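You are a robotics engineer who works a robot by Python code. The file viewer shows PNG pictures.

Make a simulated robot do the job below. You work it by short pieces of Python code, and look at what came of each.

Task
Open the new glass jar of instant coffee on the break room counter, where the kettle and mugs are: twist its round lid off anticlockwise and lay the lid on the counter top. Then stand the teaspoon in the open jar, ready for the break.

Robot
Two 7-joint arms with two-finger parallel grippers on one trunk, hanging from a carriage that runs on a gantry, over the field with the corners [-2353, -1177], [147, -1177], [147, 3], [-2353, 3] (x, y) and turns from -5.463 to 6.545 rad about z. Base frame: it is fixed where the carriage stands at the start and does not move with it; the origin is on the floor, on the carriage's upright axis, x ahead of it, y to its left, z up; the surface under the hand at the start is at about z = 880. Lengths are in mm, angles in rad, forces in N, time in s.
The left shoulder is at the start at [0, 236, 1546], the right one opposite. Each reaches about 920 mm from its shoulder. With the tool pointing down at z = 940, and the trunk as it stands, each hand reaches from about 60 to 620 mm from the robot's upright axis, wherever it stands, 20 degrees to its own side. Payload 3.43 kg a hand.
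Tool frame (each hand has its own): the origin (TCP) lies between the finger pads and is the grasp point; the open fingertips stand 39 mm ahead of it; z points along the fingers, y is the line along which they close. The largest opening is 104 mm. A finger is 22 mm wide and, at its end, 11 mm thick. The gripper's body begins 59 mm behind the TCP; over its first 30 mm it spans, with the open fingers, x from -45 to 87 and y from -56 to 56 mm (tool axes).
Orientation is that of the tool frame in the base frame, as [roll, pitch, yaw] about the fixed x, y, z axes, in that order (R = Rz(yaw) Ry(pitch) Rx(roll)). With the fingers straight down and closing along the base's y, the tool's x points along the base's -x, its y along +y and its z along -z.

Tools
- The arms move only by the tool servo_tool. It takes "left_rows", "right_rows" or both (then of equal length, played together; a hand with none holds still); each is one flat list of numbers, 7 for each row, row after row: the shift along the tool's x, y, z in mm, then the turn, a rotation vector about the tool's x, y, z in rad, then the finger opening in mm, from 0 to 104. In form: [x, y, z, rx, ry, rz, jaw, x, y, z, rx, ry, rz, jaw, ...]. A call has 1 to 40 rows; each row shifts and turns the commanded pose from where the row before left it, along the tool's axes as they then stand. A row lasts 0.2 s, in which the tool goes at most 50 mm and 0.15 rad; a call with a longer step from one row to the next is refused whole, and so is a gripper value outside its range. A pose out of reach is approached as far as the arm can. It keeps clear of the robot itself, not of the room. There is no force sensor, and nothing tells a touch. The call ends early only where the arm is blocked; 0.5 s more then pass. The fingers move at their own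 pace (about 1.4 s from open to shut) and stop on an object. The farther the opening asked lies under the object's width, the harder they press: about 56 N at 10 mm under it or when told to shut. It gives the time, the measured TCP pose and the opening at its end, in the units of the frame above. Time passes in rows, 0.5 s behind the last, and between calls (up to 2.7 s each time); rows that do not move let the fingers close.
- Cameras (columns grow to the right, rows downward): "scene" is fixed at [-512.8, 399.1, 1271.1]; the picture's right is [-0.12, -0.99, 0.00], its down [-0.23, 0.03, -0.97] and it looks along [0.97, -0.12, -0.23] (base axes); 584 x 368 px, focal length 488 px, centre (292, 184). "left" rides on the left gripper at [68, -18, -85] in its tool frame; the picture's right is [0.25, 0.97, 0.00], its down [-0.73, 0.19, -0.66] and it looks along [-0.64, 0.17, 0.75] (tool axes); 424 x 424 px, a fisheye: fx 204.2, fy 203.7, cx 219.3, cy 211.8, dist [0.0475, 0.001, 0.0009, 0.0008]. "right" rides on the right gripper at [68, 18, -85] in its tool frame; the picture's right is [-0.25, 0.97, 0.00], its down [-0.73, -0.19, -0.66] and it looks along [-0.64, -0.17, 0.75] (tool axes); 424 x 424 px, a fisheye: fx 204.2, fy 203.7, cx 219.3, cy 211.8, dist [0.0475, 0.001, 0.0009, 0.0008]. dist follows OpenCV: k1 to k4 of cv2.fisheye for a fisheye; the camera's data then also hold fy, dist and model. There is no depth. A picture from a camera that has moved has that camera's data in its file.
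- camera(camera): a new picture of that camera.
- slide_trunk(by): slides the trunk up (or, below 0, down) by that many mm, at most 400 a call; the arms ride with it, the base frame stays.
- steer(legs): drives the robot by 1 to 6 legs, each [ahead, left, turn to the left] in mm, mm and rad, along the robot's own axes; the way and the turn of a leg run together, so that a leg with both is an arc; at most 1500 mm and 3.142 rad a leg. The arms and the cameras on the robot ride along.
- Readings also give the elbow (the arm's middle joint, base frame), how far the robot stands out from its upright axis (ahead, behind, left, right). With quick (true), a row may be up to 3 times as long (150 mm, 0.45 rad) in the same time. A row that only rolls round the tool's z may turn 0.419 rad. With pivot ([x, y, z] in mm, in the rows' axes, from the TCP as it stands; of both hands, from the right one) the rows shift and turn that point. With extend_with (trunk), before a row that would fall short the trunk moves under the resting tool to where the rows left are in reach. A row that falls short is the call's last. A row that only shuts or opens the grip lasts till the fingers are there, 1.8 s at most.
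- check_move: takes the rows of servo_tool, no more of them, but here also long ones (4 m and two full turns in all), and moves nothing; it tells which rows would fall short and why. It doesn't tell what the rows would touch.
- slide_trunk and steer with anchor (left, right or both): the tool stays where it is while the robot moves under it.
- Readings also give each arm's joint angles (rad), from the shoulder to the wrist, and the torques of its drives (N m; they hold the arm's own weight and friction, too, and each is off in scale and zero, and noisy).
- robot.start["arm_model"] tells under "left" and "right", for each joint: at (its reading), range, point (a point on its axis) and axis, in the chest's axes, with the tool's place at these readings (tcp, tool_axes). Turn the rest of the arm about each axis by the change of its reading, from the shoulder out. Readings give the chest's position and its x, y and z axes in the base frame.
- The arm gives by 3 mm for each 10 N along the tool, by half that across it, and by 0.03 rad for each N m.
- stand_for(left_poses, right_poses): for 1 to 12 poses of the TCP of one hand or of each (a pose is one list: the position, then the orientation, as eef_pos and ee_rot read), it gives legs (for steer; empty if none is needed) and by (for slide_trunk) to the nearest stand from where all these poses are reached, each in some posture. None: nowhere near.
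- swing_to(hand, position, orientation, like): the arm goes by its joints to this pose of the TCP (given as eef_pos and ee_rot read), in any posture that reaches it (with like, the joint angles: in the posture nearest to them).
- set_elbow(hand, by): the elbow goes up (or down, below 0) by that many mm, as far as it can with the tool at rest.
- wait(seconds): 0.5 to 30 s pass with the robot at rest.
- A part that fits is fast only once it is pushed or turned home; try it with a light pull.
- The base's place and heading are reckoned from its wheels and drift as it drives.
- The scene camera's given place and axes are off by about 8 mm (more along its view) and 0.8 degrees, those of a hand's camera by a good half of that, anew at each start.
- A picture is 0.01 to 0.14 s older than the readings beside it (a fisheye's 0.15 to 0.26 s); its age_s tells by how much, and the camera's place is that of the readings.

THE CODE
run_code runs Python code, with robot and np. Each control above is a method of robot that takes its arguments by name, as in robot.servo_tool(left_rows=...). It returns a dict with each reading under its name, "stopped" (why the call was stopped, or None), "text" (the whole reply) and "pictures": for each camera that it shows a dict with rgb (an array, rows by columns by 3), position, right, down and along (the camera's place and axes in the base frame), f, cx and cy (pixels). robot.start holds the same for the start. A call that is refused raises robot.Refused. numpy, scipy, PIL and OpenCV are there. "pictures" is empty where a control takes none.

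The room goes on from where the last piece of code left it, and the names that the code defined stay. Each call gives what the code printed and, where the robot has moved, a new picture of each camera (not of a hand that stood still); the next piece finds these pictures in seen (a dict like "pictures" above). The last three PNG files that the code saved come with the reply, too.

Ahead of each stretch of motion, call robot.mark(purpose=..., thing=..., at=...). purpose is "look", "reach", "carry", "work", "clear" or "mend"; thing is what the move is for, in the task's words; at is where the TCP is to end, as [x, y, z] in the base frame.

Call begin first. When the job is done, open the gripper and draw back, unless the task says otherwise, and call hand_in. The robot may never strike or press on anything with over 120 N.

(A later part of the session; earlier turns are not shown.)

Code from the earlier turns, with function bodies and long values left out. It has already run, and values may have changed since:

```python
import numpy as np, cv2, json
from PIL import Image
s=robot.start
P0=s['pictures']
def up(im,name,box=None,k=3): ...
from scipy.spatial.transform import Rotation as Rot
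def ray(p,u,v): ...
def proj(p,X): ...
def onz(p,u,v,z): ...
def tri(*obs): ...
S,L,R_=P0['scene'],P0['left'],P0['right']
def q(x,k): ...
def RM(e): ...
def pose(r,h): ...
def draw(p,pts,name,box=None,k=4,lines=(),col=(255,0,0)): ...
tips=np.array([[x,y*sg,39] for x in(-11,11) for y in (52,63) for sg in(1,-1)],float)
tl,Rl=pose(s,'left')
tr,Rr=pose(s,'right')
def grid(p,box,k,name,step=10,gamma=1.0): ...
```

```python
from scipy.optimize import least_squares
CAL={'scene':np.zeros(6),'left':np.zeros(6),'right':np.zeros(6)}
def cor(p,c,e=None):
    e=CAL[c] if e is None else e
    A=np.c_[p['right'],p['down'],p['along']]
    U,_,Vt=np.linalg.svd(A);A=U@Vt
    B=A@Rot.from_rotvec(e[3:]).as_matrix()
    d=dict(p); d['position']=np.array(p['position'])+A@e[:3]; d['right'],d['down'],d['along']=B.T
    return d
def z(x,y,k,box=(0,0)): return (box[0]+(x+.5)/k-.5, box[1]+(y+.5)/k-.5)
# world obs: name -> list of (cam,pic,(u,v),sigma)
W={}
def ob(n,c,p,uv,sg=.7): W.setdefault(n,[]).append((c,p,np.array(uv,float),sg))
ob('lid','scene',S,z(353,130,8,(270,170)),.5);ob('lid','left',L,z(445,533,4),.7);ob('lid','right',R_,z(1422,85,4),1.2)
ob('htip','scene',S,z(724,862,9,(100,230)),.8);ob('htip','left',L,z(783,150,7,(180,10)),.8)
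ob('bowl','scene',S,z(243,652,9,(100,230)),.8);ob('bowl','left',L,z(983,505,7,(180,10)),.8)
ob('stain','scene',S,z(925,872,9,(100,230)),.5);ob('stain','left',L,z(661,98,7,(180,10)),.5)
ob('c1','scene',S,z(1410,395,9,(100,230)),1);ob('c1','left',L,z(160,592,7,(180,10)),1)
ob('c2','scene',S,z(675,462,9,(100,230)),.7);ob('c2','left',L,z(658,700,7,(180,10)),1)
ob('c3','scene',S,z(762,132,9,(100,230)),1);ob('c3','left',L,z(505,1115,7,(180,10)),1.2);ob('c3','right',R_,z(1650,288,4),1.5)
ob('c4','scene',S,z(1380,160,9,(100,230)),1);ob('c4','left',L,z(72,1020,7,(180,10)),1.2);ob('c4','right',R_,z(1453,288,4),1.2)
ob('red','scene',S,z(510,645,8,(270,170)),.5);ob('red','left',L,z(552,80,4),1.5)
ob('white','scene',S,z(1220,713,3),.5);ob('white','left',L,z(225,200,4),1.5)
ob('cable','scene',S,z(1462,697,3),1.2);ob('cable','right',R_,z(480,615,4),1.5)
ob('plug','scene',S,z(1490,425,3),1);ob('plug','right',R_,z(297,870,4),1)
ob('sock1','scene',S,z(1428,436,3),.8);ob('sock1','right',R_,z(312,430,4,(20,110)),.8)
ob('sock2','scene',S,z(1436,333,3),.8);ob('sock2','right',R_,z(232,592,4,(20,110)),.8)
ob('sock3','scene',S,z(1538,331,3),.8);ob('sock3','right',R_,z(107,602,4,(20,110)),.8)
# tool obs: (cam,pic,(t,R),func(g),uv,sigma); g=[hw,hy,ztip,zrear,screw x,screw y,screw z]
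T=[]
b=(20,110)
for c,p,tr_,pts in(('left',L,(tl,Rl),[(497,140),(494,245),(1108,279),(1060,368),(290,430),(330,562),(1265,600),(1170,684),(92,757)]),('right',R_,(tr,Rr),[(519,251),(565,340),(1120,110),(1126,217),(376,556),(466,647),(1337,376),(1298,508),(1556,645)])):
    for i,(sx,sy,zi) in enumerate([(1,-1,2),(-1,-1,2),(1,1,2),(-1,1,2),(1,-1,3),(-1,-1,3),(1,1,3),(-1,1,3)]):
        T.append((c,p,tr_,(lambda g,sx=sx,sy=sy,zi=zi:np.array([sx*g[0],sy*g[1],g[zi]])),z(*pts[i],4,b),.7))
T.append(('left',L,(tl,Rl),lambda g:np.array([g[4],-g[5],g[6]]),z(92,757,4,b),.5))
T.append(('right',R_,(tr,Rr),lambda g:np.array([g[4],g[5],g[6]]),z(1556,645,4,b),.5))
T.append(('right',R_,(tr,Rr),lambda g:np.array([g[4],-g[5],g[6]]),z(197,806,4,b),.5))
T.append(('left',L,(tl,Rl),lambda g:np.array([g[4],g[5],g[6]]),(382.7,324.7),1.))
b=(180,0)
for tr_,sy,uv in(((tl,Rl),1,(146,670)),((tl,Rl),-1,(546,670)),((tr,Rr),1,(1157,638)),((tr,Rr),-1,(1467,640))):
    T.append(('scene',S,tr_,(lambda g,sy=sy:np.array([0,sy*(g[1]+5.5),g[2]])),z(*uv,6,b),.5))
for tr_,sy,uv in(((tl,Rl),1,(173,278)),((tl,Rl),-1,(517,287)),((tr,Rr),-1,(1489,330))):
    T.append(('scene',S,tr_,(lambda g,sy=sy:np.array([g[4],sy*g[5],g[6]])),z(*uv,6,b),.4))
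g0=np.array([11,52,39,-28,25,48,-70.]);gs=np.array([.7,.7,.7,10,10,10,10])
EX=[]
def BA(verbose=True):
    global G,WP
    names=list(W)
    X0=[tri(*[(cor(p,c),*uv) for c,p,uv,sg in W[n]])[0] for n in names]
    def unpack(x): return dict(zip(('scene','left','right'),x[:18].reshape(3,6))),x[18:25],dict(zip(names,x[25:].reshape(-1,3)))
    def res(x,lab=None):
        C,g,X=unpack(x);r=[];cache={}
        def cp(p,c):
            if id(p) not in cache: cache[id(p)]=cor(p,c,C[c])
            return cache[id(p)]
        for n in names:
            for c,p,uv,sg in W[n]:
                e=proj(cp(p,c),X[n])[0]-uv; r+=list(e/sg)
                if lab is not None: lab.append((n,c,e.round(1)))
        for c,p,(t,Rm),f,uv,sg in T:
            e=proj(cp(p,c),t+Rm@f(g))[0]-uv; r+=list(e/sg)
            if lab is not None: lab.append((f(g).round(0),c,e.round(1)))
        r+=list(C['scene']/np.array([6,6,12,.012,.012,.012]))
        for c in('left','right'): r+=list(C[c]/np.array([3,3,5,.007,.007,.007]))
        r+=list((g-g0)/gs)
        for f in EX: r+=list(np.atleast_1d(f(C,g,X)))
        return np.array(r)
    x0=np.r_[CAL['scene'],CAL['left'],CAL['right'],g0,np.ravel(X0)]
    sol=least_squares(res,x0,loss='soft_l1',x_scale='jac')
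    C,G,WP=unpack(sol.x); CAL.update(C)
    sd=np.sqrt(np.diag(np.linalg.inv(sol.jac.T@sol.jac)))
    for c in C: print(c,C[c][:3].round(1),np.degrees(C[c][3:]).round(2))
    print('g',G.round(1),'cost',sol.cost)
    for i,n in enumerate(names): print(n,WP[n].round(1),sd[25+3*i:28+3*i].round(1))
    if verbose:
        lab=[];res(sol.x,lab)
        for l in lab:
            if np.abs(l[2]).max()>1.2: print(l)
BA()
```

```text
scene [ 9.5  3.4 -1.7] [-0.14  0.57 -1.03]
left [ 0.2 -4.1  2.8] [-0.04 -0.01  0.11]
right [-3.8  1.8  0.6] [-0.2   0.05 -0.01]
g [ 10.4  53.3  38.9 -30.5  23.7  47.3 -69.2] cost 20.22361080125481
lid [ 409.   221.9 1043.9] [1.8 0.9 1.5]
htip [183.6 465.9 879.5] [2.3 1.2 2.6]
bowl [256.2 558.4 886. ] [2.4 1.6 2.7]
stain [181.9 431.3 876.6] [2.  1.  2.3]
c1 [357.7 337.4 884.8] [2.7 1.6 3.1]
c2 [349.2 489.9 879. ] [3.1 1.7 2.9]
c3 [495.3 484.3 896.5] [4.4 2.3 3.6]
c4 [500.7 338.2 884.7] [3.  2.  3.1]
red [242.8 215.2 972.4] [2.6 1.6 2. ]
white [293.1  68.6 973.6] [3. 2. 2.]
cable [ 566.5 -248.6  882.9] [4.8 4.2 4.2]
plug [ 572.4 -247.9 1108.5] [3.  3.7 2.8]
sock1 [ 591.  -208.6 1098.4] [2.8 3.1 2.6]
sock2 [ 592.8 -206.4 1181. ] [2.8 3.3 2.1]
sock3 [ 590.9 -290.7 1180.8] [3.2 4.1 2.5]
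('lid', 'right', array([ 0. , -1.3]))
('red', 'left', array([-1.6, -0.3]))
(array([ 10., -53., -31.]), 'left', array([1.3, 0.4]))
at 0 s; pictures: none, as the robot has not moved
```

```python
Sc,Lc,Rc=cor(S,'scene'),cor(L,'left'),cor(R_,'right')
J=np.array([409,221.9])
def prof(p,u,v,J):
    o,d=ray(p,u,v); t=((J-o[:2])@d[:2])/(d[:2]@d[:2]); X=o+t*d
    return round(X[2],1), round(float(np.cross(np.r_[d[:2]/np.linalg.norm(d[:2]),0],np.r_[X[:2]-J,0])[2]),1)
for xy in[(224,130),(481,135),(221,228),(480,230),(188,345),(505,350),(187,420),(500,420),(191,500),(490,500),(484,560),(183,600),(178,690)]:
    print(xy,prof(Sc,*z(*xy,8,(270,170)),J))
def circ(c,r,zz,n=60): a=np.linspace(0,2*np.pi,n); return np.c_[c[0]+r*np.cos(a),c[1]+r*np.sin(a),np.full(n,zz)]
ls=[circ(J,32,1044),circ(J,32,1019),circ(J,39,990),circ(J,36,950),circ(J,37,882)]
a=draw(Sc,[],None,(270,170,370,290),7,ls);b_=draw(Lc,[],None,(80,60,200,180),7,ls);c_=draw(Rc,[],None,(270,0,390,120),7,ls)
Image.fromarray(np.hstack([a,b_,c_])).save('a.png')
for n,(u,v) in dict(redh=(873,800),blue=(1495,738)).items(): print(n,onz(Sc,q(u,3),q(v,3),972))
print('red handle',onz(Lc,*z(718,190,4),945),'white handle',onz(Lc,*z(275,350,4),945),onz(Rc,*z(935,57,4),945), 'blue handle',onz(Rc,*z(425,70,4),945))
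print('wall',onz(Lc,*z(800,750,4),878),onz(Rc,*z(1000,505,4),878),'kettle',onz(Rc,*z(238,420,4),880))
AM=s['arm_model']
def fk(h,qq,chest=np.array([0,0,1546.])):
    m=AM[h];Rm=np.eye(3);t=np.zeros(3);pts=[];axs=[]
    for i in range(7):
        p=np.array(m['point'][i]);a=np.array(m['axis'][i]);a=a/np.linalg.norm(a)
        pts.append(Rm@p+t+chest);axs.append(Rm@a)
        Ri=Rot.from_rotvec(a*(qq[i]-m['at'][i])).as_matrix()
        t=t+Rm@(p-Ri@p);Rm=Rm@Ri
    return Rm@np.array(m['tcp'])+t+chest,Rm@np.array(m['tool_axes']).T,np.array(pts),np.array(axs)
def ik(h,p,Rt,q0,chest,w=.02):
    rg=np.array(AM[h]['range']);q0=np.clip(q0,rg[:,0]+1e-3,rg[:,1]-1e-3)
    def res(qq):
        a,b,_,_=fk(h,qq,chest); return np.r_[(a-p)/100,Rot.from_matrix(Rt.T@b).as_rotvec(),w*(qq-q0)]
    so=least_squares(res,q0,bounds=(rg[:,0],rg[:,1])); return so.x,np.linalg.norm(so.fun[:6])
print(fk('left',s['left_joint angles'])[:2])
import inspect
print([m for m in dir(robot) if not m.startswith('_')])
```

```text
(224, 130) (np.float64(1043.5), 31.7)
(481, 135) (np.float64(1044.3), -31.8)
(221, 228) (np.float64(1018.5), 31.9)
(480, 230) (np.float64(1020.1), -32.4)
(188, 345) (np.float64(988.0), 39.5)
(505, 350) (np.float64(989.5), -39.8)
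(187, 420) (np.float64(968.3), 39.3)
(500, 420) (np.float64(971.2), -39.3)
(191, 500) (np.float64(947.2), 37.9)
(490, 500) (np.float64(949.9), -37.6)
(484, 560) (np.float64(933.9), -36.6)
(183, 600) (np.float64(920.4), 39.4)
(178, 690) (np.float64(896.0), 40.2)
redh [181.28933971 295.27202755 972.        ]
blue [243.07076284 -81.6320126  972.        ]
red handle [276.84925235 284.20777338 945.        ] white handle [366.52717975  77.65466607 945.        ] [370.16445669  78.39744276 945.        ] blue handle [ 298.12897346 -119.14424557  945.        ]
wall [586.67233195 378.83365733 878.        ] [591.57789778  66.55259919 878.        ] kettle [ 388.83805863 -344.57670121  880.        ]
(array([ 356.29078708,  370.88058007, 1234.38188261]), array([[-9.99999639e-01,  9.01512694e-04, -8.65831708e-06],
       [ 9.01526239e-04,  9.99998322e-01, -1.69812714e-03],
       [ 7.27741736e-06, -1.69813433e-03, -9.99998683e-01]]))
['Refused', 'start']
at 0 s; pictures: none, as the robot has not moved
```

```python
def Rside(yaw,tilt=0):
    zt=np.array([np.cos(yaw)*np.cos(tilt),np.sin(yaw)*np.cos(tilt),-np.sin(tilt)])
    xt=np.array([np.cos(yaw)*np.sin(tilt),np.sin(yaw)*np.sin(tilt),np.cos(tilt)])
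    return np.c_[xt,np.cross(zt,xt),zt]
R0=np.diag([-1.,1,-1])
def Rdown(a): return Rot.from_rotvec([0,0,a]).as_matrix()@R0
def track(h,way,q0,chest,n=12):
    qq=np.array(q0);p0,Ra,_,_=fk(h,qq,chest);out=[]
    for p1,R1 in way:
        rv=Rot.from_matrix(Ra.T@R1).as_rotvec();worst=0;mm=9
        for i in range(1,n+1):
            qq,e=ik(h,p0+(p1-p0)*i/n,Ra@Rot.from_rotvec(rv*i/n).as_matrix(),qq,chest);worst=max(worst,e)
            rg=np.array(AM[h]['range']);mm=min(mm,np.min(np.r_[qq-rg[:,0],rg[:,1]-qq]))
        out.append((qq.round(2),round(worst,3),round(mm,2),fk(h,qq,chest)[2][3].round(0)));p0,Ra=np.array(p1,float),R1
    return out
for dz in(-120,-170,-220):
    ch=np.array([0,0,1546.+dz]);print('dz',dz)
    for yaw in(-1.4,-1.15):
        Rh=Rside(yaw);g=np.r_[J,975]-15*Rh[:,2]
        for o in track('left',[(g-100*Rh[:,2],Rh),(g,Rh),(g-100*Rh[:,2],Rh),(np.array([200,487,1020.]),Rdown(.906)),(np.array([200,487,945.]),Rdown(.906)),(np.array([200,487,1050.]),Rdown(.906)),(np.r_[J,1170]-65*Rh[:,2],Rh),(np.r_[J,1070]-65*Rh[:,2],Rh)],s['left_joint angles'],ch): print(' L',yaw,*o)
    for o in track('right',[(np.r_[J,1140],Rdown(0)),(np.r_[J,1080],Rdown(0)),(np.array([460,60,940]),Rdown(0))],s['right_joint angles'],ch): print(' R',*o)
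```

```text
dz -120
 L -1.4 [0.68 0.15 0.9  0.03 2.86 2.86 2.74] 0.282 0.0 [ 144.  351. 1220.]
 L -1.4 [0.44 0.16 0.9  0.03 2.86 2.86 2.77] 0.485 0.0 [ 168.  315. 1221.]
 L -1.4 [0.68 0.15 0.9  0.03 2.86 2.86 2.74] 0.466 0.0 [ 144.  351. 1220.]
 L -1.4 [ 0.9  -1.15  1.5   1.36  2.42  2.11  2.43] 0.129 0.0 [ -36.  191. 1221.]
 L -1.4 [ 0.9  -1.04  1.34  1.26  2.53  1.9   2.54] 0.0 0.01 [ -34.  193. 1201.]
 L -1.4 [ 0.9  -1.15  1.52  1.42  2.35  2.23  2.35] 0.0 0.0 [ -34.  193. 1222.]
 L -1.4 [ 0.54 -0.5   1.66  0.53  2.86  2.86  3.  ] 0.66 0.0 [  74.  280. 1254.]
 L -1.4 [ 0.56 -0.25  1.55  0.03  2.86  2.86  2.97] 0.636 0.0 [ 107.  303. 1263.]
 L -1.15 [ 0.73 -0.08  1.15  0.03  2.86  2.86  2.77] 0.454 0.0 [ 109.  333. 1220.]
 L -1.15 [0.46 0.1  0.97 0.03 2.86 2.86 2.81] 0.708 0.0 [ 158.  314. 1221.]
 L -1.15 [ 0.73 -0.08  1.15  0.03  2.86  2.86  2.77] 0.687 0.0 [ 109.  333. 1220.]
 L -1.15 [ 0.9  -1.13  1.46  1.38  2.41  2.13  2.42] 0.298 0.0 [ -35.  191. 1216.]
 L -1.15 [ 0.9  -1.02  1.3   1.28  2.52  1.91  2.53] 0.0 0.03 [ -35.  192. 1196.]
 L -1.15 [ 0.9  -1.15  1.52  1.42  2.35  2.23  2.35] 0.0 0.0 [ -34.  193. 1222.]
 L -1.15 [ 0.57 -0.67  1.66  0.75  2.86  2.86  3.  ] 0.775 0.0 [  47.  266. 1242.]
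 L -1.15 [ 0.59 -0.36  1.66  0.03  2.86  2.86  3.  ] 0.757 0.0 [  90.  296. 1267.]
 R [-0.84  0.83 -0.07  1.26  1.98  2.71  2.82] 0.0 0.0 [ 172.  -43. 1226.]
 R [-0.84  0.86 -0.23  1.27  2.19  2.46  3.  ] 0.033 0.0 [ 165.  -51. 1211.]
 R [-0.57  0.55 -0.24  1.39  2.43  2.09  3.  ] 0.027 0.0 [ 142. -145. 1145.]
dz -170
 L -1.4 [ 0.67 -0.09  1.29  0.03  2.86  2.86  2.86] 0.337 0.0 [ 118.  330. 1191.]
 L -1.4 [ 0.44 -0.08  1.28  0.03  2.86  2.86  2.9 ] 0.504 0.0 [ 138.  300. 1192.]
 L -1.4 [ 0.67 -0.09  1.29  0.03  2.86  2.86  2.86] 0.487 0.0 [ 118.  330. 1191.]
 L -1.4 [ 0.9  -1.05  1.4   1.53  2.23  2.4   2.24] 0.183 0.0 [ -31.  197. 1157.]
 L -1.4 [ 0.9  -0.96  1.2   1.49  2.39  2.16  2.4 ] 0.0 0.11 [ -35.  192. 1135.]
 L -1.4 [ 0.9  -1.1   1.51  1.52  2.16  2.49  2.17] 0.0 0.05 [ -28.  201. 1169.]
 L -1.4 [ 0.54 -0.58  1.66  0.79  2.86  2.86  3.  ] 0.8 0.0 [  62.  273. 1198.]
 L -1.4 [ 0.54 -0.26  1.66  0.03  2.86  2.86  3.  ] 0.777 0.0 [ 106.  300. 1229.]
 L -1.15 [ 0.73 -0.29  1.48  0.03  2.86  2.86  2.88] 0.473 0.0 [  88.  314. 1196.]
 L -1.15 [ 0.46 -0.12  1.33  0.03  2.86  2.86  2.94] 0.71 0.0 [ 130.  300. 1193.]
 L -1.15 [ 0.73 -0.29  1.48  0.03  2.86  2.86  2.88] 0.69 0.0 [  88.  314. 1196.]
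 L -1.15 [ 0.9  -1.11  1.47  1.48  2.27  2.35  2.27] 0.308 0.0 [ -32.  196. 1166.]
 L -1.15 [ 0.9  -1.01  1.28  1.44  2.41  2.12  2.42] 0.0 0.05 [ -36.  191. 1144.]
 L -1.15 [ 0.9  -1.15  1.57  1.48  2.2   2.44  2.21] 0.0 0.0 [ -30.  199. 1178.]
 L -1.15 [ 0.57 -0.72  1.66  0.96  2.86  2.86  3.  ] 0.888 0.0 [  39.  261. 1189.]
 L -1.15 [ 0.58 -0.54  1.66  0.43  2.86  2.86  3.  ] 0.869 0.0 [  66.  279. 1200.]
 R [-0.84  0.69  0.41  0.96  1.85  2.85  2.7 ] 0.001 0.0 [ 176.  -39. 1211.]
 R [-0.84  0.69  0.22  1.07  2.08  2.6   2.92] 0.0 0.03 [ 168.  -47. 1181.]
 R [-0.57  0.38  0.14  1.29  2.32  2.27  2.89] 0.0 0.09 [ 145. -143. 1103.]
dz -220
 L -1.4 [ 0.67 -0.25  1.56  0.03  2.86  2.86  2.96] 0.387 0.0 [  99.  315. 1165.]
 L -1.4 [ 0.44 -0.24  1.56  0.03  2.86  2.86  3.  ] 0.524 0.0 [ 116.  290. 1165.]
 L -1.4 [ 0.67 -0.25  1.56  0.03  2.86  2.86  2.96] 0.509 0.0 [  99.  315. 1165.]
 L -1.4 [ 0.9  -1.07  1.51  1.54  2.06  2.62  2.07] 0.267 0.0 [ -24.  205. 1118.]
 L -1.4 [ 0.9  -0.95  1.23  1.58  2.25  2.37  2.26] 0.0 0.1 [ -31.  196. 1087.]
 L -1.4 [ 0.9  -1.15  1.66  1.5   1.99  2.7   2.  ] 0.0 0.0 [ -22.  208. 1137.]
 L -1.4 [ 0.54 -0.59  1.66  0.96  2.86  2.86  3.  ] 0.936 0.0 [  60.  271. 1147.]
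 L -1.4 [ 0.54 -0.5   1.66  0.53  2.86  2.86  3.  ] 0.914 0.0 [  74.  280. 1154.]
 L -1.15 [ 0.71 -0.39  1.66  0.06  2.86  2.86  2.98] 0.507 0.0 [  79.  304. 1164.]
 L -1.15 [ 0.46 -0.28  1.6   0.03  2.86  2.86  3.  ] 0.713 0.0 [ 109.  289. 1167.]
 L -1.15 [ 0.71 -0.37  1.66  0.03  2.86  2.86  2.97] 0.694 0.0 [  81.  306. 1166.]
 L -1.15 [ 0.9  -1.08  1.52  1.54  2.07  2.61  2.07] 0.355 0.0 [ -25.  205. 1119.]
 L -1.15 [ 0.9  -0.96  1.24  1.57  2.26  2.36  2.26] 0.0 0.09 [ -32.  196. 1088.]
 L -1.15 [ 0.9  -1.15  1.66  1.5   1.99  2.7   2.  ] 0.0 0.0 [ -22.  208. 1137.]
 L -1.15 [ 0.57 -0.73  1.66  1.12  2.86  2.86  3.  ] 1.007 0.0 [  38.  260. 1139.]
 L -1.15 [ 0.57 -0.67  1.66  0.75  2.86  2.86  3.  ] 0.987 0.0 [  47.  266. 1142.]
 R [-0.84  0.65  0.76  0.64  1.84  2.86  2.69] 0.001 0.0 [ 176.  -39. 1210.]
 R [-0.84  0.62  0.57  0.83  2.    2.7   2.84] 0.0 0.01 [ 171.  -44. 1168.]
 R [-0.57  0.25  0.49  1.14  2.23  2.4   2.8 ] 0.0 0.17 [ 149. -140. 1076.]
at 0 s; pictures: none, as the robot has not moved
```

```python
ch=np.array([0,0,1546.-140])
HP=np.array([[x,y,zz] for x in(-11,11) for y in(-66,66) for zz in(39,-50)]+[[x,y,zz] for x in(-25,25) for y in(-56,56) for zz in(-59,-120)]+[[-45,0,-70],[87,-18,-70],[87,18,-70],[87,-18,-100],[87,18,-100]],float)
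rng=np.random.default_rng(0)
def allik(h,p,Rt,ch,n=40):
    rg=np.array(AM[h]['range']);out=[]
    for i in range(n):
        q0=rng.uniform(rg[:,0],rg[:,1]);q0[:4]=[.6 if h=='left' else -.8,0,.6,1.2]
        qq,e=ik(h,p,Rt,q0,ch,.001)
        if e<.003 and not any(np.abs(qq-o)[4:].max()<.6 for o in out): out.append(qq)
    return out
for yaw in(-1.45,-1.3,-1.15):
    Rh=Rside(yaw);g=np.r_[J,975]-25*Rh[:,2]
    for qq in allik('left',g-90*Rh[:,2],Rh,ch):
        print(yaw,qq.round(2))
        if qq[5]<0 and qq[4]>0:
            for o in track('left',[(g,Rh),(g-90*Rh[:,2],Rh),(np.array([200,487,1020.]),Rdown(.906)),(np.array([200,487,945.]),Rdown(.906)),(np.array([200,487,1050.]),Rdown(.906)),(np.r_[J,1170]-65*Rh[:,2],Rh),(np.r_[J,1070]-65*Rh[:,2],Rh)],qq,ch): print('    ',*o)
```

```text
-1.3 [ 0.76 -0.16  0.82  0.56  2.57 -2.74  2.36]
     [ 0.56 -0.31  0.81  0.75  2.35 -2.34  2.11] 0.0 0.16 [  52.  268. 1128.]
     [ 0.76 -0.17  0.82  0.56  2.57 -2.74  2.35] 0.0 0.13 [  74.  306. 1141.]
     [ 0.9  -0.75  0.92  1.76  1.   -2.52  1.01] 0.001 0.0 [ -27.  202. 1135.]
     [ 0.9  -0.67  0.71  1.73  0.79 -2.22  0.8 ] 0.0 0.37 [ -34.  193. 1119.]
     [ 0.9  -0.8   1.06  1.73  1.09 -2.63  1.1 ] 0.0 0.23 [ -24.  206. 1147.]
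     [ 0.65 -0.71  1.6   0.67  2.59 -2.55  2.59] 0.278 0.0 [  35.  263. 1211.]
     [ 0.65 -0.55  1.37  0.54  2.5  -2.53  2.35] 0.0 0.08 [  48.  272. 1185.]
-1.15 [ 0.81 -0.16  0.32  1.19 -2.67  2.54 -2.82]
-1.15 [ 0.81 -0.29  0.63  0.96  2.47 -2.53  2.29]
     [ 0.58 -0.36  0.6   1.07  2.27 -2.14  2.05] 0.0 0.37 [  15.  246. 1107.]
     [ 0.81 -0.29  0.63  0.96  2.47 -2.53  2.29] 0.0 0.33 [  30.  267. 1111.]
     [ 0.9  -0.7   0.86  1.8   1.03 -2.56  1.04] 0.001 0.0 [ -26.  203. 1128.]
     [ 0.9  -0.62  0.64  1.78  0.81 -2.25  0.81] 0.0 0.33 [ -34.  193. 1113.]
     [ 0.9  -0.76  1.    1.76  1.13 -2.67  1.13] 0.0 0.19 [ -23.  207. 1141.]
     [ 0.69 -0.9   1.58  0.91  2.43 -2.32  2.44] 0.219 0.0 [   3.  238. 1203.]
     [ 0.69 -0.74  1.38  0.73  2.37 -2.31  2.22] 0.0 0.1 [  14.  248. 1180.]
at 0 s; pictures: none, as the robot has not moved
```

```python
def sweep(h,qa,qb,ch,n=21):
    pa=fk(h,qa,ch)[0];pb=fk(h,qb,ch)[0];mx=-1e9;mz=1e9;dev=0;dj=1e9;rows=[]
    for t in np.linspace(0,1,n):
        p,Rm,pts,_=fk(h,qa+(qb-qa)*t,ch);X=HP@Rm.T+p
        u=np.clip((p-pa)@(pb-pa)/((pb-pa)@(pb-pa)),0,1)
        dev=max(dev,np.linalg.norm(p-pa-u*(pb-pa)));mx=max(mx,X[:,0].max());mz=min(mz,X[:,2].min());rows.append(p.round(0))
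        dj=min(dj,np.min(np.hypot(np.maximum(np.linalg.norm(X[:,:2]-J,axis=1)-40,0),np.maximum(X[:,2]-1044,0))))
    return dict(maxx=round(mx),minz=round(mz),dev=round(dev),jar=round(dj)),np.array(rows)
qL=np.array(s['left_joint angles'])
Rh=Rside(-1.15);gH=np.r_[J,975]-25*Rh[:,2]
for dz in(-80,-110,-140):
    ch=np.array([0,0,1546.+dz])
    for back,upz in((70,0),(100,0),(100,40),(140,40)):
        qq,e=ik('left',gH-back*Rh[:,2]+[0,0,upz],Rh,np.array([.81,-.29,.63,.96,2.47,-2.53,2.29]),ch,.005)
        a,rows=sweep('left',qL,qq,ch)
        print(dz,back,upz,qq.round(2),round(e,3),a,rows[[5,10,15]].tolist())
r=robot.check_move(left_rows=[0,0,1,0,0,0,104]);print(r['text'])
```

```text
-80 70 0 [ 0.76 -0.15  0.48  0.82  2.34 -2.4   2.03] 0.0 {'maxx': 600, 'minz': 930, 'dev': 277, 'jar': 5} [[411.0, 576.0, 1126.0], [523.0, 591.0, 1146.0], [532.0, 442.0, 1101.0]]
-80 100 0 [ 0.83 -0.11  0.47  0.78  2.39 -2.52  2.11] 0.0 {'maxx': 592, 'minz': 930, 'dev': 288, 'jar': 34} [[412.0, 585.0, 1128.0], [521.0, 605.0, 1151.0], [522.0, 462.0, 1108.0]]
-80 100 40 [ 0.83 -0.23  0.58  0.89  2.47 -2.56  2.26] 0.0 {'maxx': 581, 'minz': 970, 'dev': 283, 'jar': 36} [[413.0, 583.0, 1143.0], [517.0, 599.0, 1190.0], [512.0, 454.0, 1161.0]]
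-80 140 40 [ 0.92 -0.17  0.61  0.78  2.61 -2.77  2.4 ] 0.0 {'maxx': 576, 'minz': 970, 'dev': 298, 'jar': 76} [[418.0, 593.0, 1145.0], [517.0, 614.0, 1199.0], [495.0, 477.0, 1176.0]]
-110 70 0 [ 0.76 -0.24  0.56  0.91  2.38 -2.42  2.13] 0.0 {'maxx': 590, 'minz': 930, 'dev': 273, 'jar': 6} [[411.0, 575.0, 1108.0], [520.0, 587.0, 1144.0], [525.0, 437.0, 1110.0]]
-110 100 0 [ 0.83 -0.2   0.56  0.86  2.45 -2.55  2.22] 0.0 {'maxx': 582, 'minz': 930, 'dev': 284, 'jar': 35} [[412.0, 583.0, 1110.0], [518.0, 600.0, 1150.0], [514.0, 456.0, 1118.0]]
-110 100 40 [ 0.83 -0.3   0.66  0.96  2.52 -2.58  2.35] 0.0 {'maxx': 577, 'minz': 970, 'dev': 282, 'jar': 38} [[414.0, 581.0, 1124.0], [514.0, 595.0, 1186.0], [504.0, 449.0, 1168.0]]
-110 140 40 [ 0.92 -0.25  0.71  0.84  2.68 -2.82  2.52] 0.0 {'maxx': 572, 'minz': 970, 'dev': 297, 'jar': 67} [[420.0, 591.0, 1126.0], [514.0, 609.0, 1198.0], [485.0, 471.0, 1185.0]]
-140 70 0 [ 0.76 -0.31  0.62  0.99  2.42 -2.44  2.23] 0.0 {'maxx': 585, 'minz': 930, 'dev': 272, 'jar': 8} [[412.0, 573.0, 1088.0], [517.0, 583.0, 1140.0], [518.0, 433.0, 1116.0]]
-140 100 0 [ 0.83 -0.28  0.63  0.94  2.5  -2.58  2.32] 0.0 {'maxx': 578, 'minz': 930, 'dev': 282, 'jar': 35} [[413.0, 582.0, 1090.0], [515.0, 596.0, 1148.0], [506.0, 451.0, 1126.0]]
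-140 100 40 [ 0.83 -0.36  0.72  1.03  2.56 -2.6   2.45] 0.0 {'maxx': 574, 'minz': 970, 'dev': 284, 'jar': 40} [[415.0, 580.0, 1104.0], [511.0, 591.0, 1181.0], [496.0, 444.0, 1173.0]]
-140 140 40 [ 0.92 -0.32  0.79  0.9   2.75 -2.85  2.63] 0.0 {'maxx': 568, 'minz': 970, 'dev': 298, 'jar': 54} [[422.0, 589.0, 1107.0], [510.0, 604.0, 1195.0], [474.0, 464.0, 1192.0]]
every row is in reach
at 0 s; pictures: scene
```

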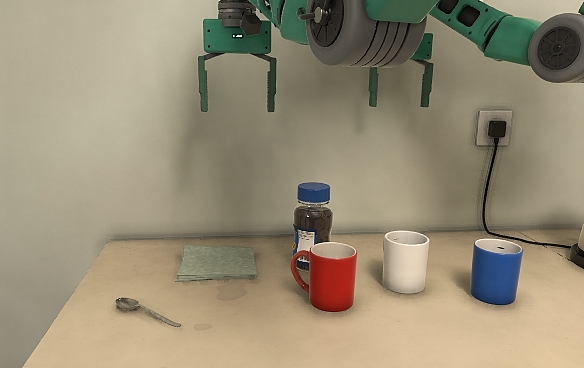

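```python
dz=-110;ch=np.array([0,0,1546.+dz])
pre=gH-85*Rh[:,2]
qP,e=ik('left',pre,Rh,np.array([.81,-.29,.63,.96,2.47,-2.53,2.29]),ch,.005)
p0=fk('left',qL,ch)[0]
best=[]
rng=np.random.default_rng(1)
for i in range(2500):
    qq=np.array([rng.uniform(.5,1.0),rng.uniform(-.9,-.3),rng.uniform(.4,1.4),rng.uniform(1.0,1.9),rng.uniform(1.2,2.4),rng.uniform(-1.5,-.9),rng.uniform(1.2,2.6)])
    p,Rm,pts,_=fk('left',qq,ch)
    if p[0]>470 or p[2]<1020 or p[2]>1200: continue
    a,rows=sweep('left',qL,qq,ch,9)
    if a['maxx']<540 and a['dev']<185 and a['minz']>985:
        cost=np.sum(np.linalg.norm(np.diff(rows,axis=0),axis=1))+np.linalg.norm(p-pre)+150*np.linalg.norm(Rot.from_matrix(Rm.T@Rh).as_rotvec())+60*np.abs(qq-qL)[:5].sum()
        best.append((cost,qq,a,p,Rm,pts[3]))
best.sort(key=lambda b:b[0])
for b in best[:8]: print(round(b[0]),b[1].round(2),b[2],b[3].round(0),'z',b[4][:,2].round(2),'x',b[4][:,0].round(2),b[5].round(0))
print(len(best),qP.round(2),pre)
```

```text
907 [ 0.78 -0.62  0.79  1.18  2.28 -1.11  1.68] {'maxx': 525, 'minz': 1008, 'dev': 173, 'jar': 67} [ 442.  449. 1067.] z [ 0.98 -0.07  0.18] x [-0.16  0.25  0.96] [ -22.  214. 1151.]
916 [ 0.82 -0.57  0.5   1.44  2.25 -1.08  1.74] {'maxx': 499, 'minz': 1004, 'dev': 175, 'jar': 67} [ 416.  449. 1064.] z [ 0.98 -0.03  0.18] x [-0.16  0.28  0.95] [ -42.  191. 1136.]
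919 [ 0.92 -0.75  0.46  1.61  2.26 -0.98  1.37] {'maxx': 440, 'minz': 997, 'dev': 164, 'jar': 67} [ 352.  459. 1050.] z [0.98 0.17 0.13] x [-0.13 -0.01  0.99] [ -73.  141. 1152.]
927 [ 0.86 -0.89  1.05  1.24  2.01 -0.9   1.69] {'maxx': 480, 'minz': 1033, 'dev': 163, 'jar': 67} [ 408.  488. 1080.] z [0.99 0.11 0.01] x [-0.03  0.14  0.99] [ -41.  187. 1181.]
928 [ 0.8  -0.77  0.84  1.36  2.39 -1.18  1.6 ] {'maxx': 504, 'minz': 1028, 'dev': 177, 'jar': 67} [ 414.  433. 1141.] z [ 0.94 -0.1   0.32] x [-0.31  0.14  0.94] [ -44.  190. 1161.]
940 [ 0.55 -0.84  0.52  1.85  2.31 -0.92  1.78] {'maxx': 496, 'minz': 1025, 'dev': 184, 'jar': 67} [ 404.  326. 1171.] z [ 0.94 -0.16  0.3 ] x [-0.22  0.39  0.89] [-117.  164. 1163.]
949 [ 0.9  -0.79  0.54  1.68  2.26 -1.01  1.7 ] {'maxx': 444, 'minz': 1019, 'dev': 168, 'jar': 67} [ 363.  452. 1109.] z [0.97 0.1  0.21] x [-0.23  0.22  0.95] [ -74.  142. 1157.]
959 [ 0.97 -0.81  0.84  1.38  2.19 -1.1   1.77] {'maxx': 457, 'minz': 1029, 'dev': 157, 'jar': 67} [ 377.  492. 1102.] z [0.98 0.07 0.16] x [-0.17  0.21  0.96] [ -42.  175. 1164.]
77 [ 0.8  -0.22  0.56  0.89  2.41 -2.49  2.18] [364.0663815  322.30403343 975.        ]
at 0 s; pictures: none, as the robot has not moved
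```

```python
pm=np.array([415,450,1050.]);Rm_=Rside(-.1,-.08)
qM,e=ik('left',pm,Rm_,np.array([.82,-.57,.55,1.35,2.25,-1.08,1.74]),ch,.005)
a,rows=sweep('left',qL,qM,ch);print(qM.round(2),e,a)
assert a['maxx']<535 and a['dev']<190 and a['minz']>970
def show(r):
    print('stopped',r['stopped'],'t',r.get('clock'),'chest',r['chest position'])
    for h in('left','right'): print(h,r[h+'_eef_pos'],r[h+'_ee_rot'],r[h+'_gripper_width'],'q',r[h+'_joint angles'],'tq',r[h+'_joint torques'],'el',r[h+'_elbow'])
robot.mark(purpose='reach',thing='jar of instant coffee',at=gH.round(0).tolist())
r=robot.slide_trunk(by=-110);show(r)
try:
    r=robot.swing_to(hand='left',position=pm.tolist(),orientation=Rot.from_matrix(Rm_).as_euler('xyz').tolist(),like=qM.tolist());show(r);print(r['text'][:300])
except robot.Refused as ex: print('refused',ex)
```

```text
[ 0.86 -0.58  0.57  1.4   2.11 -1.16  1.61] 3.994538060684533e-06 {'maxx': 502, 'minz': 1000, 'dev': 198, 'jar': 67}
Traceback (most recent call last):
  File "code11", line 5, in <module>
    assert a['maxx']<535 and a['dev']<190 and a['minz']>970
           ^^^^^^^^^^^^^^^^^^^^^^^^^^^^^^^^^^^^^^^^^^^^^^^^
AssertionError
at 0 s; pictures: none, as the robot has not moved
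```

```python
pm=np.array([415,460,1055.]);Rm_=Rside(0.0,-.15)
qM,e=ik('left',pm,Rm_,np.array([.82,-.57,.55,1.35,2.25,-1.08,1.74]),ch,.005)
a,rows=sweep('left',qL,qM,ch);print(qM.round(2),e,a)
assert a['maxx']<535 and a['dev']<185 and a['minz']>970
def show(r):
    print('stopped',r['stopped'],'t',r.get('clock'),'chest',r['chest position'])
    for h in('left','right'): print(h,r[h+'_eef_pos'],r[h+'_ee_rot'],r[h+'_gripper_width'],'q',r[h+'_joint angles'],'tq',r[h+'_joint torques'],'el',r[h+'_elbow'])
robot.mark(purpose='reach',thing='jar of instant coffee',at=gH.round(0).tolist())
r=robot.slide_trunk(by=-110);show(r)
try:
    r=robot.swing_to(hand='left',position=pm.tolist(),orientation=Rot.from_matrix(Rm_).as_euler('xyz').tolist(),like=qM.tolist());show(r);print(r['text'][:300])
except robot.Refused as ex: print('refused',ex)
```

```text
[ 0.83 -0.58  0.54  1.4   2.22 -1.06  1.46] 1.304240707678585e-05 {'maxx': 499, 'minz': 1000, 'dev': 172, 'jar': 67}
stopped None t 1.9 chest [1.0, -0.1, 1438.4]
left [355.9, 372.2, 1124.1] [-3.14, -0.001, 3.141] 104.1 q [0.363, -0.716, 1.391, 1.333, 2.004, 2.688, 1.639] tq [-0.48, 9.72, 14.37, 9.63, 0.15, -0.06, 0.05] el [25.1, 243.9, 1214.9]
right [509.3, 22.8, 1125.9] [-3.141, 0.002, 3.141] 103.8 q [-0.471, 0.668, -0.086, 1.47, 1.873, 2.834, 2.344] tq [3.27, 30.86, 16.45, 9.02, -0.24, 0.28, 0.36] el [195.0, -136.2, 1195.6]
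refused it found no way there; nothing moved
at 2 s; pictures: scene, right, left
```

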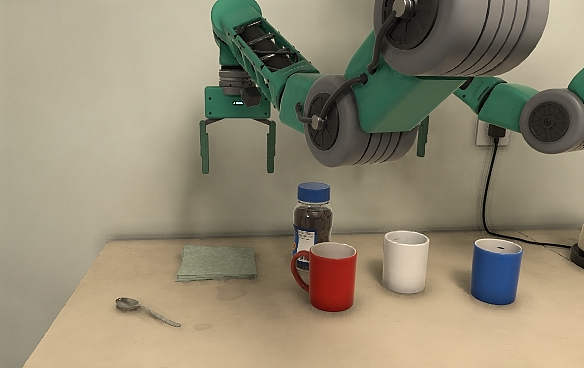

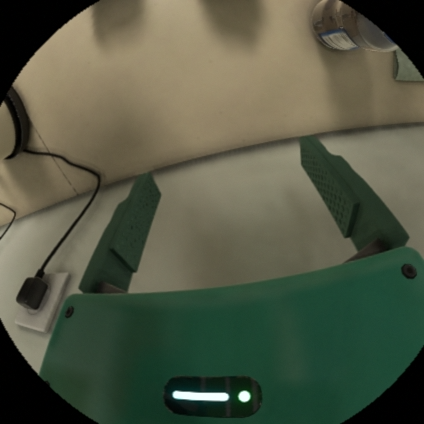

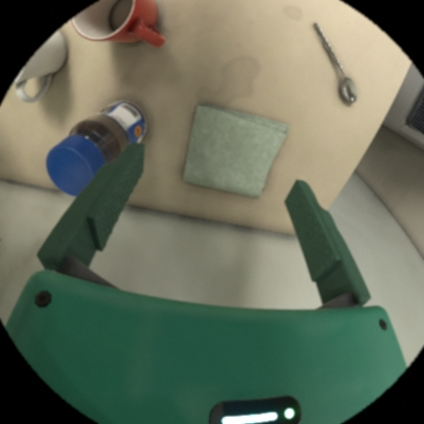

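```python
P1=dict(seen); r1=r
ch=np.array([1,0,1438.4]);qL=np.array(r['left_joint angles'])
a,rows=sweep('left',qL,qM,ch,11);print(a)
for i,p in enumerate(rows): print(p,np.linalg.norm(p-(rows[0]+(rows[-1]-rows[0])*i/10)).round())
def onerow(p0,Ra,p1,Rb,jaw): return list(Ra.T@(np.array(p1)-p0))+list(Rot.from_matrix(Ra.T@Rb).as_rotvec())+[jaw]
tl1,Rl1=pose(r,'left')
for p,Rx in((pm,Rm_),(pre,Rh),(gH,Rh)):
    c=robot.check_move(left_rows=onerow(tl1,Rl1,p,Rx,104));print(c['text'])
eul=lambda Rx:Rot.from_matrix(Rx).as_euler('xyz').tolist()
print(eul(Rm_),RM(eul(Rm_))-Rm_)
print(robot.stand_for(left_poses=[list(gH)+eul(Rside(-1.15,.01))],right_poses=[[409,222,1086]+eul(Rdown(.3))])['text'])
```

```text
{'maxx': 499, 'minz': 1002, 'dev': 170, 'jar': 67}
[ 357.  371. 1125.] 0.0
[ 350.  447. 1099.] 71.0
[ 350.  514. 1088.] 129.0
[ 357.  569. 1087.] 173.0
[ 372.  606. 1091.] 200.0
[ 391.  624. 1098.] 209.0
[ 410.  622. 1102.] 199.0
[ 426.  602. 1101.] 173.0
[ 434.  566. 1093.] 129.0
[ 432.  517. 1079.] 71.0
[ 416.  460. 1057.] 0.0
left hand would fall short: row 1 (row 1: joint 5, 6 at its end (1 is at the shoulder); short by 75.0 mm and 1.868 rad; another posture of the arm reaches the last pose; with extend_with the robot looks for a place from which the rows are in reach)
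left hand would fall short: row 1 (row 1: joint 3, 6 at its end (1 is at the shoulder); short by 110.0 mm and 1.676 rad; another posture of the arm reaches the last pose; with extend_with the robot looks for a place from which the rows are in reach)
left hand would fall short: row 1 (row 1: joint 5, 6 at its end (1 is at the shoulder); short by 70.0 mm and 0.82 rad; another posture of the arm reaches the last pose; with extend_with the robot looks for a place from which the rows are in reach)
[0.0, -1.4207963267948966, 3.141592653589793] [[ 0.00000000e+00 -1.22464680e-16  0.00000000e+00]
 [ 1.83008931e-17 -1.11022302e-16 -1.21089534e-16]
 [ 0.00000000e+00  0.00000000e+00  0.00000000e+00]]
legs: [[147.3, 0.0, 0.0]]
by: 0.0
at 2 s; pictures: scene
```

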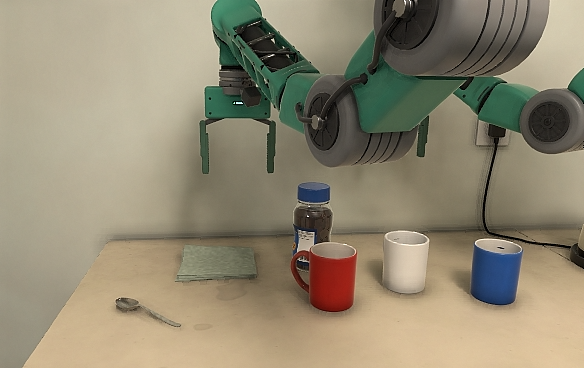

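```python
tr1,Rr1=pose(r,'right')
for zz in(1125,1086):
    print(robot.check_move(right_rows=onerow(tr1,Rr1,[409,222,zz],Rdown(.3),90))['text'])
print(robot.stand_for(left_poses=[list(gH)+eul(Rside(-1.15,.01))])['text'])
print(robot.stand_for(right_poses=[[409,222,1086]+eul(Rdown(.3))])['text'])
def dev2(rows): return max(np.linalg.norm(p-(rows[0]+(rows[-1]-rows[0])*i/(len(rows)-1))) for i,p in enumerate(rows))
best=[]
for i in range(5000):
    qq=np.array([rng.uniform(.5,1.1),rng.uniform(-.9,-.3),rng.uniform(.4,1.4),rng.uniform(1.0,1.9),rng.uniform(1.0,2.4),rng.uniform(-1.1,-.5),rng.uniform(1.0,2.6)])
    p,Rm,pts,_=fk('left',qq,ch)
    if p[0]>450 or p[2]<1020 or p[2]>1200: continue
    a,rows=sweep('left',qL,qq,ch,7)
    if a['maxx']<530 and dev2(rows)<175 and a['minz']>985:
        cost=np.sum(np.linalg.norm(np.diff(rows,axis=0),axis=1))+np.linalg.norm(p-pre)+150*np.linalg.norm(Rot.from_matrix(Rm.T@Rh).as_rotvec())+60*np.abs(qq-qL)[:5].sum()
        best.append((cost,qq,a,p,Rm,pts[3],dev2(rows)))
best.sort(key=lambda b:b[0])
for b in best[:8]: print(round(b[0]),b[1].round(2),b[2],round(b[6]),b[3].round(0),'z',b[4][:,2].round(2),'x',b[4][:,0].round(2),b[5].round(0))
```

```text
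every row is in reach
every row is in reach
legs: []
by: -100.0
legs: [[147.3, 0.0, 0.0]]
by: 0.0
871 [ 0.69 -0.89  1.07  1.12  2.4  -0.69  1.75] {'maxx': 505, 'minz': 998, 'dev': 119, 'jar': 67} 163 [ 435.  470. 1069.] z [0.97 0.22 0.1 ] x [-0.22  0.6   0.77] [ -45.  198. 1184.]
884 [ 0.7  -0.86  1.    1.23  2.26 -0.5   1.73] {'maxx': 496, 'minz': 1008, 'dev': 106, 'jar': 67} 156 [ 432.  497. 1073.] z [0.94 0.33 0.04] x [-0.22  0.55  0.81] [ -48.  195. 1178.]
911 [ 0.67 -0.72  0.62  1.58  2.32 -0.61  1.87] {'maxx': 492, 'minz': 1014, 'dev': 128, 'jar': 67} 166 [ 430.  461. 1125.] z [0.95 0.22 0.2 ] x [-0.3   0.6   0.74] [ -66.  183. 1152.]
914 [ 0.54 -0.78  0.66  1.66  2.18 -0.55  2.16] {'maxx': 506, 'minz': 1026, 'dev': 166, 'jar': 67} 173 [ 450.  404. 1146.] z [0.98 0.11 0.17] x [-0.2   0.75  0.63] [ -81.  186. 1158.]
914 [ 0.6  -0.78  0.54  1.72  2.22 -0.56  2.36] {'maxx': 476, 'minz': 1013, 'dev': 154, 'jar': 67} 172 [ 421.  417. 1119.] z [0.97 0.17 0.15] x [-0.22  0.88  0.41] [ -95.  171. 1158.]
926 [ 0.73 -0.86  0.76  1.57  2.37 -0.57  1.75] {'maxx': 465, 'minz': 1014, 'dev': 108, 'jar': 67} 159 [ 398.  486. 1133.] z [0.92 0.33 0.19] x [-0.35  0.53  0.77] [ -75.  167. 1168.]
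937 [ 0.56 -0.77  0.44  1.84  2.29 -0.51  2.53] {'maxx': 466, 'minz': 1010, 'dev': 155, 'jar': 67} 166 [ 415.  403. 1134.] z [0.97 0.18 0.18] x [-0.21  0.96  0.17] [-110.  167. 1158.]
949 [ 0.59 -0.84  0.76  1.63  2.3  -0.53  2.21] {'maxx': 492, 'minz': 1028, 'dev': 146, 'jar': 67} 163 [ 440.  433. 1174.] z [0.95 0.19 0.24] x [-0.29  0.83  0.48] [ -78.  184. 1166.]
at 2 s; pictures: scene
```

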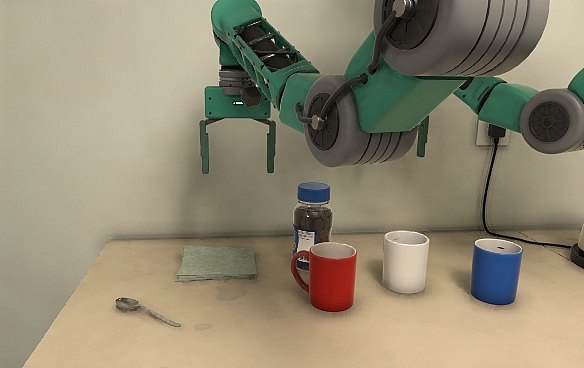

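```python
b=best[0]
robot.mark(purpose='reach',thing='jar of instant coffee',at=gH.round(0).tolist())
try:
    r=robot.swing_to(hand='left',position=b[3].tolist(),orientation=eul(b[4]),like=b[1].tolist());show(r);print(r['text'][:200])
    tl1,Rl1=pose(r,'left')
    print(robot.check_move(left_rows=onerow(tl1,Rl1,pre,Rh,104)+onerow(pre,Rh,gH,Rh,104))['text'])
except robot.Refused as ex: print('refused',ex)
```

```text
stopped None t 6.6 chest [-0.1, -0.6, 1435.1]
left [434.4, 469.8, 1069.2] [1.412, -0.873, 1.921] 104.1 q [0.686, -0.867, 1.021, 1.164, 2.372, -0.668, 1.768] tq [-1.28, 5.54, 12.71, 10.37, 0.64, -0.5, -0.04] el [-50.0, 198.4, 1178.1]
right [509.5, 23.0, 1125.4] [-3.141, 0.002, 3.141] 103.8 q [-0.471, 0.682, -0.106, 1.482, 1.859, 2.848, 2.33] tq [3.21, 31.55, 17.13, 9.18, -0.3, 0.32, 0.28] el [194.2, -133.7, 1194.2]
clock: 6.6
left_eef_pos: [434.4, 469.8, 1069.2]
left_ee_rot: [1.412, -0.873, 1.921]
left_gripper_width: 104.1
left_joint angles: [0.686, -0.867, 1.021, 1.164, 2.372, -0.668, 1.768]
left_joint torques:
every row is in reach
at 7 s; pictures: scene, left
```

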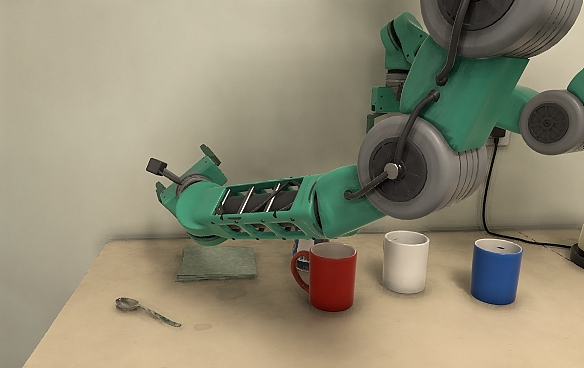

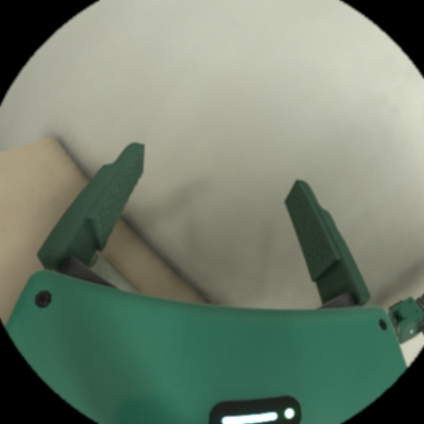

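```python
P2=dict(seen);r2=r
ch=np.array([0,0,1435.1]);qL=np.array(r['left_joint angles'])
p,Rm,pts,axs=fk('left',qL,ch);print(p,pts[5],axs[4:].round(2))
a=draw(cor(P2['scene'],'scene'),[pts[5]+k*axs[5] for k in(0,25,50,75,100)],None,(130,100,420,290),4,[[pts[3],pts[4],pts[5],p]])
p1_,Rm1,pts1,axs1=fk('left',np.array(r1['left_joint angles']),np.array([1,0,1438.4]))
b_=draw(cor(P1['scene'],'scene'),[pts1[5]+k*axs1[5] for k in(0,25,50,75,100)],None,(130,0,420,190),4,[[pts1[3],pts1[4],pts1[5],p1_]])
Image.fromarray(np.vstack([a,b_])).save('a.png')
qq=qL.copy();rv=Rot.from_matrix(Rm.T@Rh).as_rotvec()
for i in range(1,14):
    t=min(i/10,1);pp=p+(pre-p)*t+(gH-pre)*max(i-10,0)/3;Rt=Rm@Rot.from_rotvec(rv*t).as_matrix()
    qq,e=ik('left',pp,Rt,qq,ch);_,_,pt,ax=fk('left',qq,ch);X=HP@Rt.T+pp
    print(qq.round(2),round(e,3),'wrist',pt[5].round(),'a6',ax[5].round(2),'el',pt[3].round(),'minz',X[:,2].min().round(),'jar',np.linalg.norm(X[:,:2]-J,axis=1).min().round())
```

```text
[ 435.26599724  470.2290127  1067.48233523] [ 227.36205909  422.04446459 1045.93095842] [[-0.75 -0.61  0.25]
 [-0.65  0.27  0.71]
 [-0.97 -0.22 -0.1 ]]
[ 0.75 -0.83  0.99  1.12  2.34 -0.9   1.85] 0.0 wrist [ 217.  436. 1029.] a6 [-0.63  0.24  0.74] el [ -41.  198. 1173.] minz 990.0 jar 171.0
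[ 0.8  -0.77  0.96  1.07  2.33 -1.13  1.91] 0.0 wrist [ 210.  451. 1015.] a6 [-0.62  0.22  0.75] el [ -32.  203. 1168.] minz 980.0 jar 161.0
[ 0.84 -0.71  0.93  1.01  2.33 -1.34  1.95] 0.0 wrist [ 206.  465. 1002.] a6 [-0.62  0.2   0.76] el [ -23.  211. 1163.] minz 972.0 jar 138.0
[ 0.87 -0.64  0.9   0.96  2.33 -1.54  1.99] 0.0 wrist [207. 479. 992.] a6 [-0.62  0.2   0.76] el [ -13.  221. 1159.] minz 965.0 jar 117.0
[ 0.88 -0.57  0.87  0.91  2.34 -1.72  2.02] 0.0 wrist [212. 492. 984.] a6 [-0.62  0.2   0.76] el [  -3.  232. 1155.] minz 959.0 jar 99.0
[ 0.88 -0.5   0.84  0.86  2.35 -1.9   2.04] 0.0 wrist [219. 503. 978.] a6 [-0.62  0.2   0.76] el [   6.  244. 1153.] minz 955.0 jar 87.0
[ 0.88 -0.44  0.81  0.81  2.37 -2.06  2.07] 0.0 wrist [230. 512. 975.] a6 [-0.62  0.22  0.75] el [  16.  255. 1152.] minz 950.0 jar 81.0
[ 0.86 -0.38  0.79  0.77  2.38 -2.21  2.08] 0.0 wrist [243. 517. 973.] a6 [-0.62  0.23  0.75] el [  25.  265. 1152.] minz 942.0 jar 81.0
[ 0.83 -0.33  0.78  0.73  2.38 -2.35  2.1 ] 0.0 wrist [259. 520. 973.] a6 [-0.62  0.25  0.74] el [  34.  274. 1153.] minz 936.0 jar 88.0
[ 0.8  -0.29  0.77  0.69  2.38 -2.47  2.11] 0.0 wrist [276. 518. 975.] a6 [-0.61  0.27  0.74] el [  43.  280. 1154.] minz 930.0 jar 97.0
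[ 0.73 -0.33  0.77  0.74  2.33 -2.36  2.04] 0.0 wrist [288. 492. 975.] a6 [-0.57  0.3   0.77] el [  38.  270. 1152.] minz 930.0 jar 79.0
[ 0.66 -0.36  0.77  0.78  2.28 -2.24  1.98] 0.0 wrist [300. 466. 975.] a6 [-0.52  0.32  0.79] el [  34.  262. 1150.] minz 930.0 jar 68.0
[ 0.58 -0.38  0.77  0.8   2.25 -2.13  1.92] 0.0 wrist [311. 441. 975.] a6 [-0.48  0.33  0.81] el [  31.  256. 1149.] minz 930.0 jar 67.0
at 7 s; pictures: a.png
```

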